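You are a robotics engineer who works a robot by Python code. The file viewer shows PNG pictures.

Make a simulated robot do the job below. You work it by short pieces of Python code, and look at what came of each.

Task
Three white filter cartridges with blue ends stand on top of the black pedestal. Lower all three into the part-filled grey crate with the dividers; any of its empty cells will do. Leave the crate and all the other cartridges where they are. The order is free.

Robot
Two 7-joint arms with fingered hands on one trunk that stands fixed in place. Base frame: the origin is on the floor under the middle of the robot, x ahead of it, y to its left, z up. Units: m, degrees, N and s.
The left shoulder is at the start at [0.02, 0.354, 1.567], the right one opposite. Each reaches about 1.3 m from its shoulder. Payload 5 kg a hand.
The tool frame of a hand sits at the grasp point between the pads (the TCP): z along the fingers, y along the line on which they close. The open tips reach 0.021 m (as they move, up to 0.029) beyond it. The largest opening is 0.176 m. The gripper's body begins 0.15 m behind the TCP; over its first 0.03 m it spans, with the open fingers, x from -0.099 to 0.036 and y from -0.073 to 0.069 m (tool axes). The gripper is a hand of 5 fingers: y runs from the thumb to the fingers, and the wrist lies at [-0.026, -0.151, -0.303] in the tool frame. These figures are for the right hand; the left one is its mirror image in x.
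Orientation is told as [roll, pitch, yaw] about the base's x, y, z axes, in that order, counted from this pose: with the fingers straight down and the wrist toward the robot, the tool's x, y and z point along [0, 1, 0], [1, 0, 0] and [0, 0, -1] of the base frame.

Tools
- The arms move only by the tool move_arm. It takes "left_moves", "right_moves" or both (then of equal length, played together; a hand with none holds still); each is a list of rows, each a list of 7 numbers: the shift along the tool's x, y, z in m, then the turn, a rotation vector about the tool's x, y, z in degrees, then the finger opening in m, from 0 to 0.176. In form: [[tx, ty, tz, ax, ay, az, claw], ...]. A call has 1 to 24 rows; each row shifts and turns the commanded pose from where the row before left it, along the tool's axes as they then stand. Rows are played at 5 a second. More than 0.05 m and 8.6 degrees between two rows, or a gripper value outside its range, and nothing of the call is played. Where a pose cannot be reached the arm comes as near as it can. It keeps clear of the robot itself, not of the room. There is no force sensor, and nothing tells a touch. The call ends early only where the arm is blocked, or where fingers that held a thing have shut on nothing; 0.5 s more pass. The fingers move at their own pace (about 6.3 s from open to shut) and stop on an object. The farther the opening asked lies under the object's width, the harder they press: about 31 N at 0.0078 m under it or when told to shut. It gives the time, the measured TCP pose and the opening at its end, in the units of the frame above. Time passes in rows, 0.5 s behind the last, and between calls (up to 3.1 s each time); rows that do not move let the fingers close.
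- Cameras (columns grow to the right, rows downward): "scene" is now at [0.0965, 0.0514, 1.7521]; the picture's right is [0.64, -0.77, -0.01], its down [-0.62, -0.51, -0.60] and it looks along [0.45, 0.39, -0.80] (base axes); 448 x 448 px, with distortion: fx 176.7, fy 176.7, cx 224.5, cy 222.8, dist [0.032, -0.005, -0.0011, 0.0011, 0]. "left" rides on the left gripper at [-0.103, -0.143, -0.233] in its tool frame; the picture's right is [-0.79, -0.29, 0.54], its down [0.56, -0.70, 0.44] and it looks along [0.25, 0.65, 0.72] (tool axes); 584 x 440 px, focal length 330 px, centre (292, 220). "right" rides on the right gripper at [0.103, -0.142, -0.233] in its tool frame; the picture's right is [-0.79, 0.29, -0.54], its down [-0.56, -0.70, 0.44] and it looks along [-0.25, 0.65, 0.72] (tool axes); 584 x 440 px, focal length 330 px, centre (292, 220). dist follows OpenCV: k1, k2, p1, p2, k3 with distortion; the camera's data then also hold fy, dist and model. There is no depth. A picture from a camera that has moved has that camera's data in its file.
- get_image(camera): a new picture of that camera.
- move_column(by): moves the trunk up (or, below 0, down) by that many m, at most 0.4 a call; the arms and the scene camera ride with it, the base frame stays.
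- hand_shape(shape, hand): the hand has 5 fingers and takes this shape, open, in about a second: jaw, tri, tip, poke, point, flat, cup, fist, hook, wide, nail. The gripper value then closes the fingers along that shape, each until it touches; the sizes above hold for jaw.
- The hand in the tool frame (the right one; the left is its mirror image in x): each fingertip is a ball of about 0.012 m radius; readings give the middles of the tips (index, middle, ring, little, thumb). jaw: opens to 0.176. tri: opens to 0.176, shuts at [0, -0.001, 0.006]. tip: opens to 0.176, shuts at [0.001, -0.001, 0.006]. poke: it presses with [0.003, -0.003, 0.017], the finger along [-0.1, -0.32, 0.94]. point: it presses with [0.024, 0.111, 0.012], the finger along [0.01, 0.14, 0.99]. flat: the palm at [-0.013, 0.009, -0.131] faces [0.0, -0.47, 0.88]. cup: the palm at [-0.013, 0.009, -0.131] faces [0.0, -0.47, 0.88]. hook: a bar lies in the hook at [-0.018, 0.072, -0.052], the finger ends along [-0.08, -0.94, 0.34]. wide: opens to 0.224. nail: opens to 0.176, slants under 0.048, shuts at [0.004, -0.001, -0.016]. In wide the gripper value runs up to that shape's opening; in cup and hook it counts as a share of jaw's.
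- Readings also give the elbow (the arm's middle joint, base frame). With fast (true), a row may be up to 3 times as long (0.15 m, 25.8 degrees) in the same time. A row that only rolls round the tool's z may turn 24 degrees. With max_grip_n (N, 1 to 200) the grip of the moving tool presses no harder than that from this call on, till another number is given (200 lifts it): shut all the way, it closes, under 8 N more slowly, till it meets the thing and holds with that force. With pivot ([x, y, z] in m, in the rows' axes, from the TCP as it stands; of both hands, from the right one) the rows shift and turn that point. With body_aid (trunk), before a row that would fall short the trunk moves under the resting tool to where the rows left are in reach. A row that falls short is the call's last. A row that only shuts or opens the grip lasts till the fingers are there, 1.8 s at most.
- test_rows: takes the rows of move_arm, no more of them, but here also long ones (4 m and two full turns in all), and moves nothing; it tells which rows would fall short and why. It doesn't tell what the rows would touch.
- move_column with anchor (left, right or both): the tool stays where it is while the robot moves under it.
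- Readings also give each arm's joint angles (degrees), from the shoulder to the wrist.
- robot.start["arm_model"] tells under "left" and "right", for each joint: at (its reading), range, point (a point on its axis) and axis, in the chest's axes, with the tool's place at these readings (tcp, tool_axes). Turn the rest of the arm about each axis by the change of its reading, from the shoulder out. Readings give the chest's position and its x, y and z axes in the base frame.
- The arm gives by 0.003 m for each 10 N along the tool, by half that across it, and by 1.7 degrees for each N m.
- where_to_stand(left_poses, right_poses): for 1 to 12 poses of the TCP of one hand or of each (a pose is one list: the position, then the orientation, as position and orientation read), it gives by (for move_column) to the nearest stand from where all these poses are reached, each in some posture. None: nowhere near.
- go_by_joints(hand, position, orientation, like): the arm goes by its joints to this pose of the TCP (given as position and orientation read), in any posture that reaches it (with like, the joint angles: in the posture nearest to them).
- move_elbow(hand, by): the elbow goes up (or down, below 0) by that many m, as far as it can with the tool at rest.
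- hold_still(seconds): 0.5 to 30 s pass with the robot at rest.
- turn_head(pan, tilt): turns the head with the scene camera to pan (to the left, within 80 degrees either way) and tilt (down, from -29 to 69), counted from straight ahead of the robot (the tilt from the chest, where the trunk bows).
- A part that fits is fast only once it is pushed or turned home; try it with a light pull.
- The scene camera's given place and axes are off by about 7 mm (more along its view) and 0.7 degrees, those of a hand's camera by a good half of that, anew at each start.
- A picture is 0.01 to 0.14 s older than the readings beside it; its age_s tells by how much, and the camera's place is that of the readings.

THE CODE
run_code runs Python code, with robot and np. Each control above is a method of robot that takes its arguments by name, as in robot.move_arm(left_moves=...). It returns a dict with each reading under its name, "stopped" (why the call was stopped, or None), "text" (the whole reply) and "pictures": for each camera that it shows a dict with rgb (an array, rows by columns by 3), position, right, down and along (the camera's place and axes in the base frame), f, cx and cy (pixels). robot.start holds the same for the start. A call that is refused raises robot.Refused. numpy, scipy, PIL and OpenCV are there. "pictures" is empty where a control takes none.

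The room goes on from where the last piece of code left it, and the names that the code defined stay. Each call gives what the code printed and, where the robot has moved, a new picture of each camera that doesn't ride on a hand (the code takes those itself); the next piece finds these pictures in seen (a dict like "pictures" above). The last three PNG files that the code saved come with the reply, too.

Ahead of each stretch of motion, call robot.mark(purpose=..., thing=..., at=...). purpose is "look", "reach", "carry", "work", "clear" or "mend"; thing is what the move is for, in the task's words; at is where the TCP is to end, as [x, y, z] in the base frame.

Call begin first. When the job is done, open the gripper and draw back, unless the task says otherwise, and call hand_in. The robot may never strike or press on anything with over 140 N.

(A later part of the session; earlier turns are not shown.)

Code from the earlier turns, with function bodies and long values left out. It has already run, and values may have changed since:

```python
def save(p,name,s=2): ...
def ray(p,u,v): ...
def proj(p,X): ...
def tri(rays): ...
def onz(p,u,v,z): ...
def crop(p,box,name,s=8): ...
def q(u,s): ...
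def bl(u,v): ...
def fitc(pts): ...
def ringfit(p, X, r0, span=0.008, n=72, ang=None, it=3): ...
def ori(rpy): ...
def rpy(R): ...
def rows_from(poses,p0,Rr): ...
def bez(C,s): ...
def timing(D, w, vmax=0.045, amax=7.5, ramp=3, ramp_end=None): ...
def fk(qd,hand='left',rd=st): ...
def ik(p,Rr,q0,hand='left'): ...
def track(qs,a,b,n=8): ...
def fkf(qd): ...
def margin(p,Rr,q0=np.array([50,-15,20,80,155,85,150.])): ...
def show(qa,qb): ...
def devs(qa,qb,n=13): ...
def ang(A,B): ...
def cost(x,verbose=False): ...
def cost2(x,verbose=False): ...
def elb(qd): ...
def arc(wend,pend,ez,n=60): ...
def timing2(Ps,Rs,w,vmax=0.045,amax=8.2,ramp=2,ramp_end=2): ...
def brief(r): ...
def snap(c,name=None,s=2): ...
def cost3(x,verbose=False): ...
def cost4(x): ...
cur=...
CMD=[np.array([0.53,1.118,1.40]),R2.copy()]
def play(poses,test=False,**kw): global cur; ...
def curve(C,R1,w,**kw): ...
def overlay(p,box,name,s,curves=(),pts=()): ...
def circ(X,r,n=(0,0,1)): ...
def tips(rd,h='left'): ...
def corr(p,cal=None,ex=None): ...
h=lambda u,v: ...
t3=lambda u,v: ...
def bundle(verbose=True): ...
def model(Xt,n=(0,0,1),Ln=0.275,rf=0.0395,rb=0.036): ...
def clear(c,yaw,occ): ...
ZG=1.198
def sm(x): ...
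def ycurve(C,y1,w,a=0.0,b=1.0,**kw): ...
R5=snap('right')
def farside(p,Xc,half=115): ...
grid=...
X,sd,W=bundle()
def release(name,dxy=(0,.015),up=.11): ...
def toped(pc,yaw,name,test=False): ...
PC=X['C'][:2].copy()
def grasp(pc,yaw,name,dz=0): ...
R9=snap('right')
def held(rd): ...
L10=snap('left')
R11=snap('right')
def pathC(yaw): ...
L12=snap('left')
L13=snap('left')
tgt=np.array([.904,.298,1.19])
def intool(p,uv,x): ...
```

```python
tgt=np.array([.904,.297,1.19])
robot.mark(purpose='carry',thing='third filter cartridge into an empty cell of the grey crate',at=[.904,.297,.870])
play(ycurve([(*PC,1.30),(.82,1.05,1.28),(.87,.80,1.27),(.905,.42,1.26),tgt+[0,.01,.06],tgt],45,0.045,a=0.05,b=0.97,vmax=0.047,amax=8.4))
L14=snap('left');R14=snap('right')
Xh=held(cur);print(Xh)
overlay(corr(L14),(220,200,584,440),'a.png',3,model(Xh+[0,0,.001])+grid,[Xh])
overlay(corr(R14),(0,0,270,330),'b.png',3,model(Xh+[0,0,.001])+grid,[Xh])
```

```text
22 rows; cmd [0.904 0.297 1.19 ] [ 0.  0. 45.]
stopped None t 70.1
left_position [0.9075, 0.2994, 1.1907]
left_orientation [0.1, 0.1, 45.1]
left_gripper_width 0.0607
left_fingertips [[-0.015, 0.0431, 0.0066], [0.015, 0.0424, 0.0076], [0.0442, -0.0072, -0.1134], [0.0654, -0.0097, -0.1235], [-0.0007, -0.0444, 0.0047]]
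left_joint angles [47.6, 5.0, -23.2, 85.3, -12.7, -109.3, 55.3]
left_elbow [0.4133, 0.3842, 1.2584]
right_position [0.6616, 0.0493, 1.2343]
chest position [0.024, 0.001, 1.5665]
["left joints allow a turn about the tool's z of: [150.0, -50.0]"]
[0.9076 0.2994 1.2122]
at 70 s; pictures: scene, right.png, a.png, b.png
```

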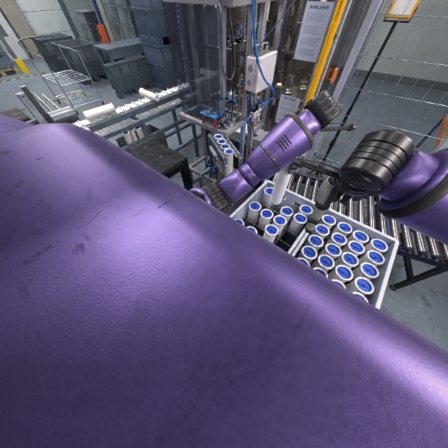

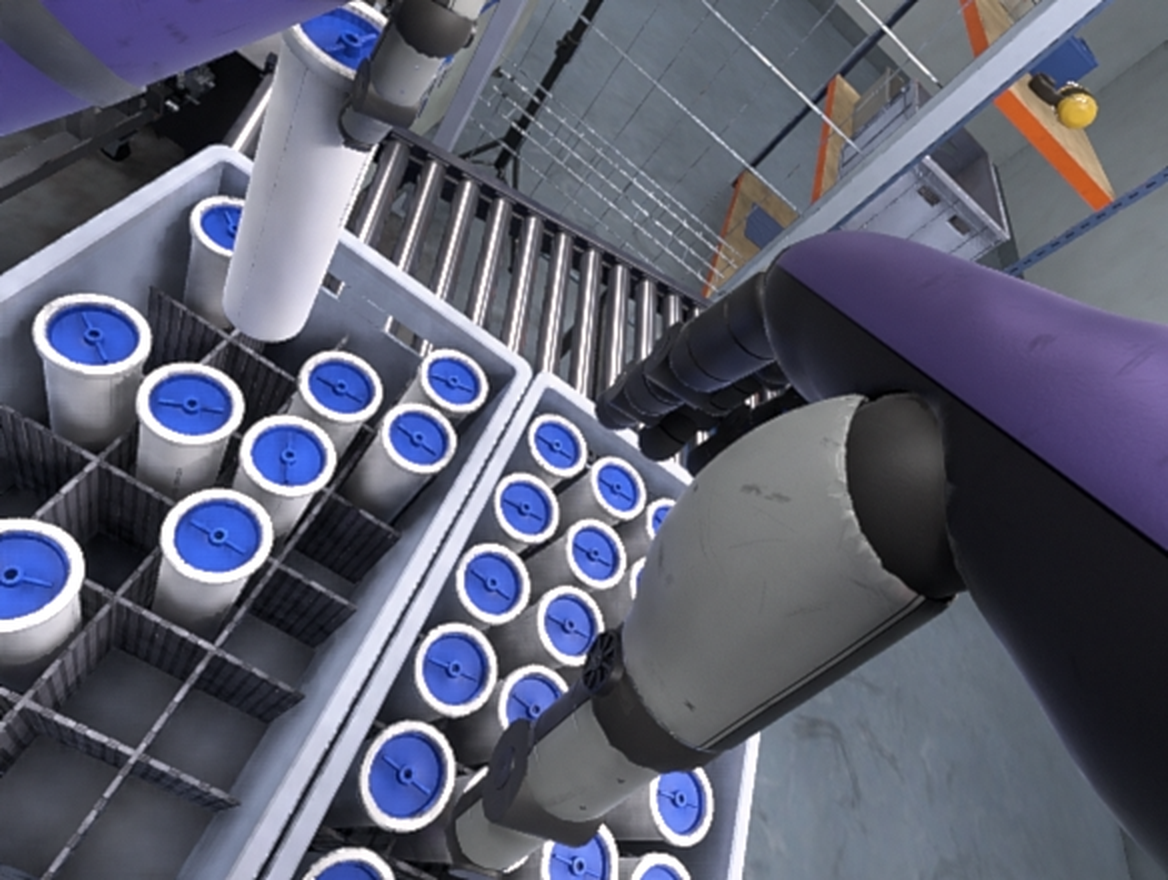

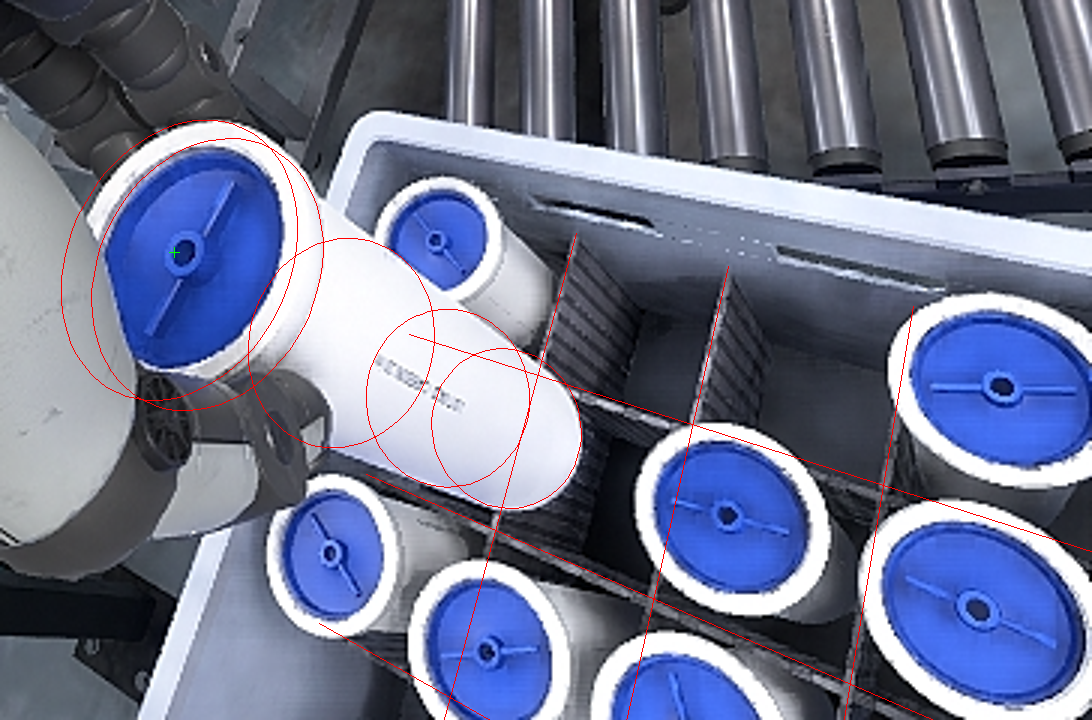

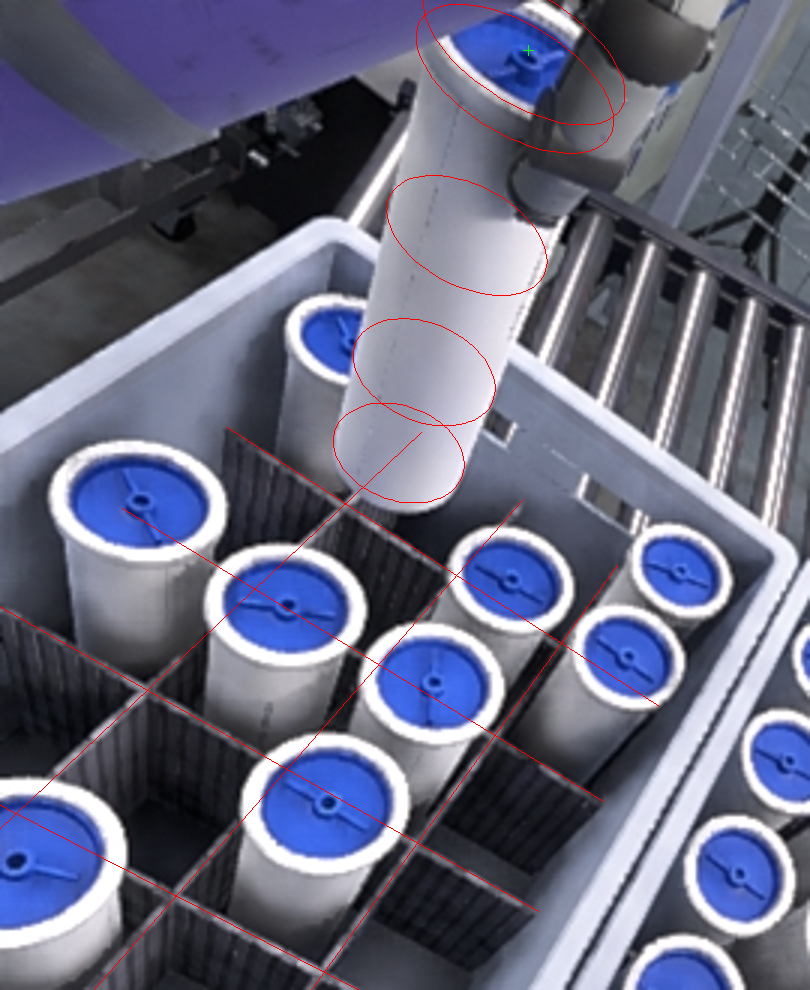

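```python
g=np.array([.9032,.297,.870])
robot.mark(purpose='carry',thing='third filter cartridge into an empty cell of the grey crate',at=g.tolist())
play(ycurve([g+[0,0,.29],g+[0,0,.24],g+[0,0,.15],g],45,0.045,vmax=0.028,ramp=2,ramp_end=5))
L15=snap('left');R15=snap('right')
```

```text
15 rows; cmd [0.9032 0.297  0.87  ] [ 0.  0. 45.]
stopped None t 73.5
left_position [0.9038, 0.2967, 0.872]
left_orientation [0.1, 0.1, 45.1]
left_gripper_width 0.0607
left_fingertips [[-0.015, 0.0431, 0.0066], [0.015, 0.0424, 0.0076], [0.0442, -0.0072, -0.1134], [0.0654, -0.0097, -0.1235], [-0.0007, -0.0444, 0.0047]]
left_joint angles [34.5, 3.9, -26.1, 65.6, -16.9, -80.6, 68.4]
left_elbow [0.327, 0.3728, 1.1738]
right_position [0.6615, 0.049, 1.2343]
chest position [0.0237, 0.0006, 1.5661]
["left joints allow a turn about the tool's z of: [120.0, -40.0]"]
at 74 s; pictures: scene, left.png, right.png
```

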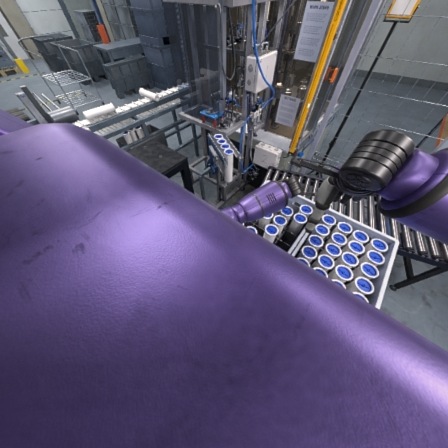

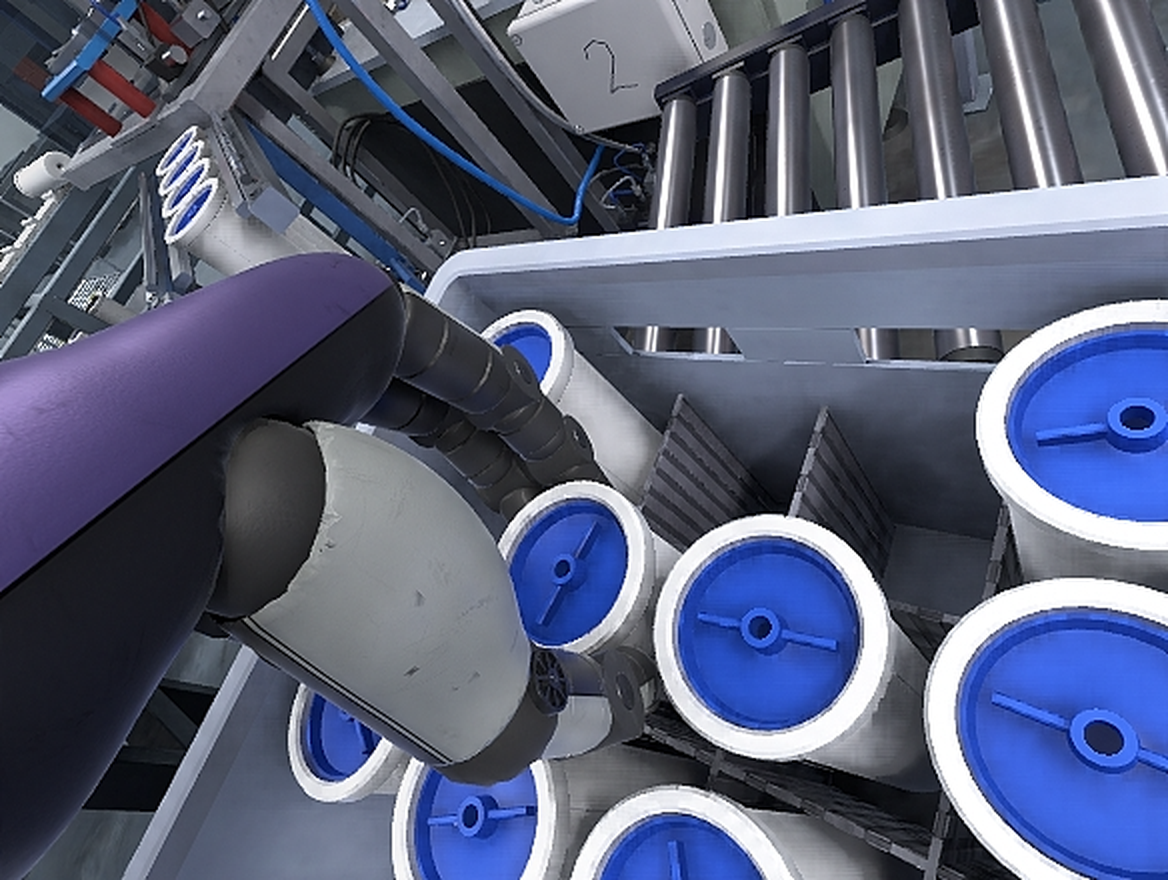

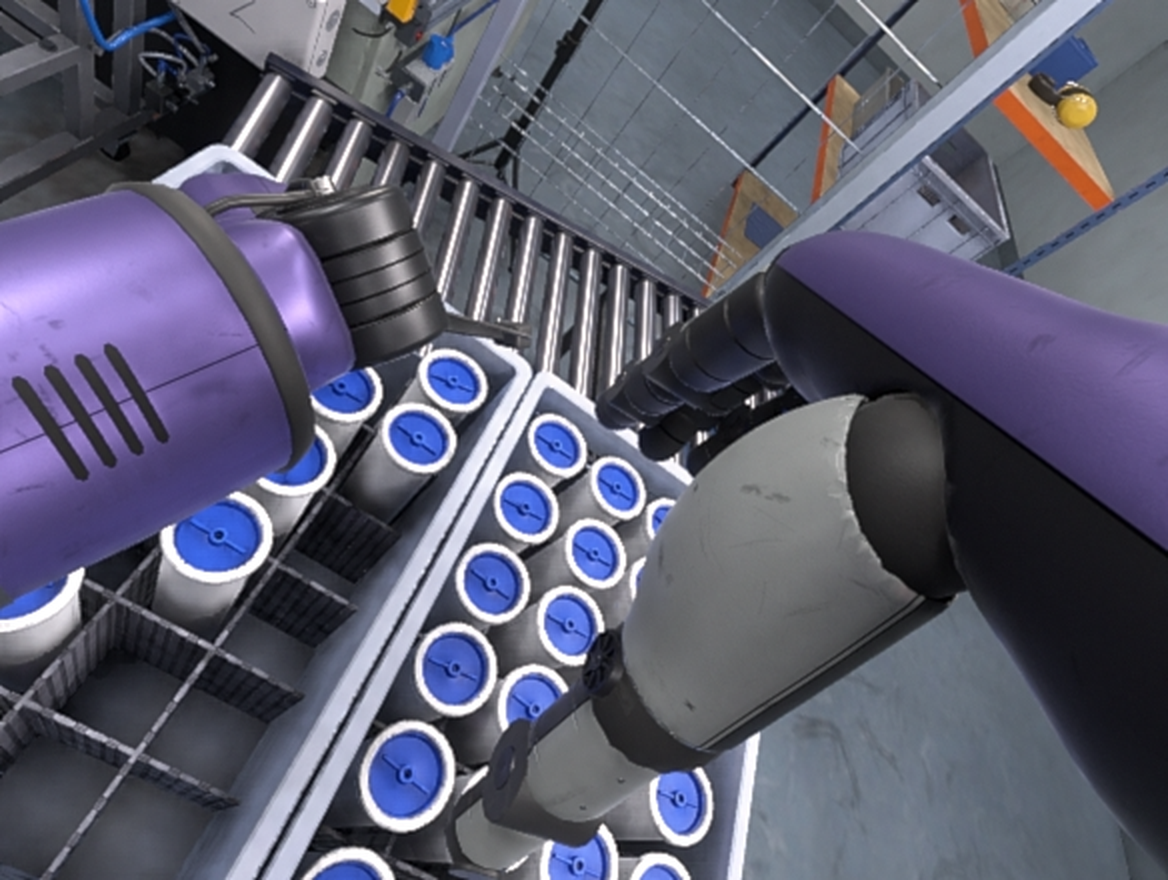

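```python
g=CMD[0].copy();e=np.array([.88,.44,1.22])
robot.mark(purpose='clear',thing='third filter cartridge',at=e.tolist())
poses=[(g,CMD[1],0.083)]+ycurve([g+[0,0,.12],g+[0,0,.2],g+[0,.02,.3],e],40,0.083,vmax=0.035,ramp=2,ramp_end=3)
poses=[(p,Rr,0.176 if p[2]>0.97 else w) for p,Rr,w in poses]
print([p.round(3).tolist() for p,_,_ in poses[:6]])
play(poses)
L16=snap('left');R16=snap('right');S16=snap('scene',s=3)
```

```text
[[0.903, 0.297, 0.87], [0.903, 0.297, 0.881], [0.903, 0.297, 0.903], [0.903, 0.297, 0.935], [0.903, 0.298, 0.968], [0.903, 0.3, 1.001]]
16 rows; cmd [0.88 0.44 1.22] [ 0.  0. 40.]
stopped None t 78.0
left_position [0.8818, 0.4404, 1.2199]
left_orientation [0.0, 0.2, 40.6]
left_gripper_width 0.1675
left_fingertips [[-0.0147, 0.0988, 0.0063], [0.0148, 0.1008, 0.0066], [0.0426, -0.0122, -0.097], [0.0631, -0.0149, -0.1079], [0.0005, -0.1018, 0.0028]]
left_joint angles [44.8, 16.0, -15.7, 94.0, -3.8, -108.6, 44.5]
left_elbow [0.3823, 0.4803, 1.2458]
right_position [0.6615, 0.0491, 1.2343]
chest position [0.023, -0.0002, 1.5656]
["left joints allow a turn about the tool's z of: [150.0, -80.0]"]
at 81 s; pictures: scene, left.png, right.png, scene.png
```

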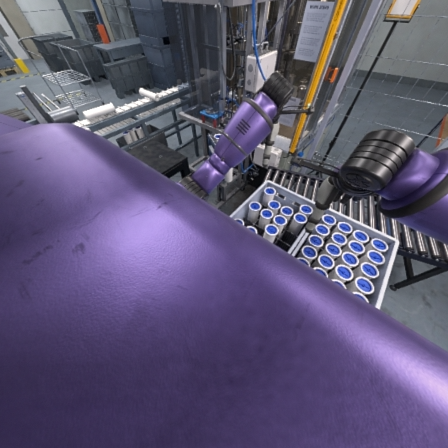

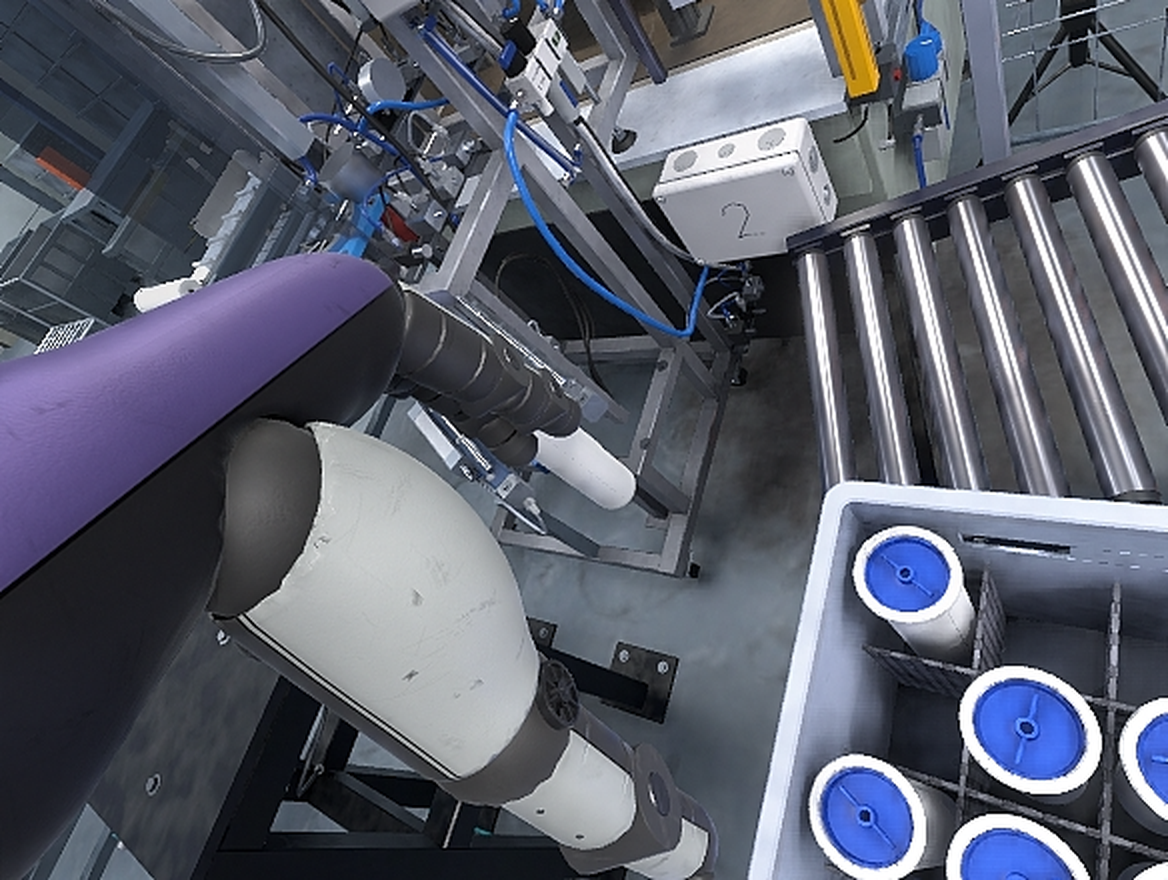

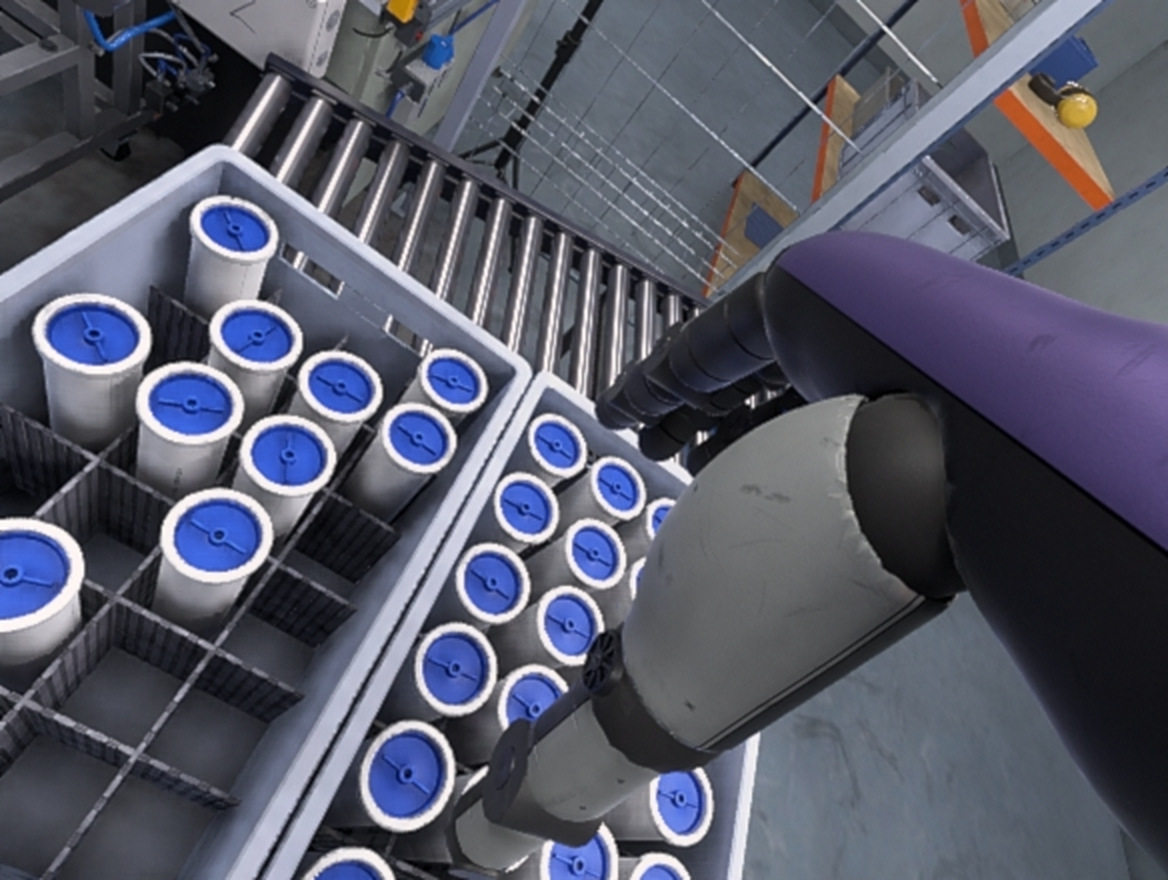

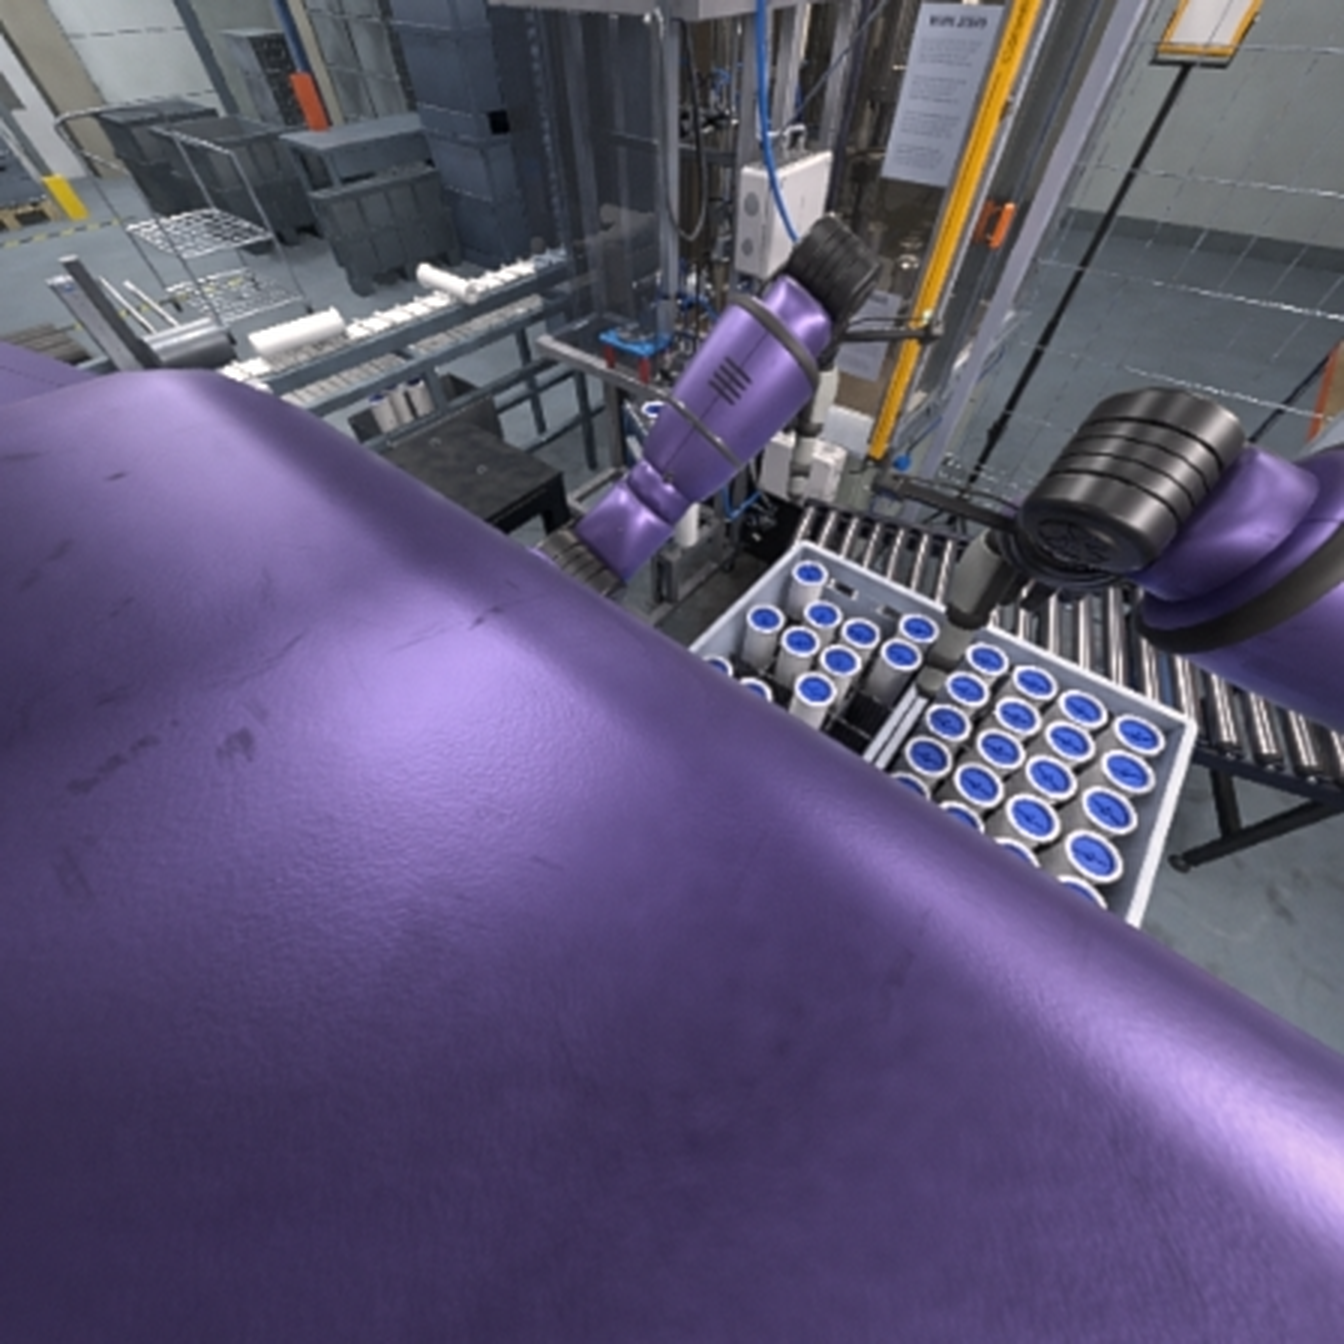

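Request:
hand_in()

```text
Handed in.
```

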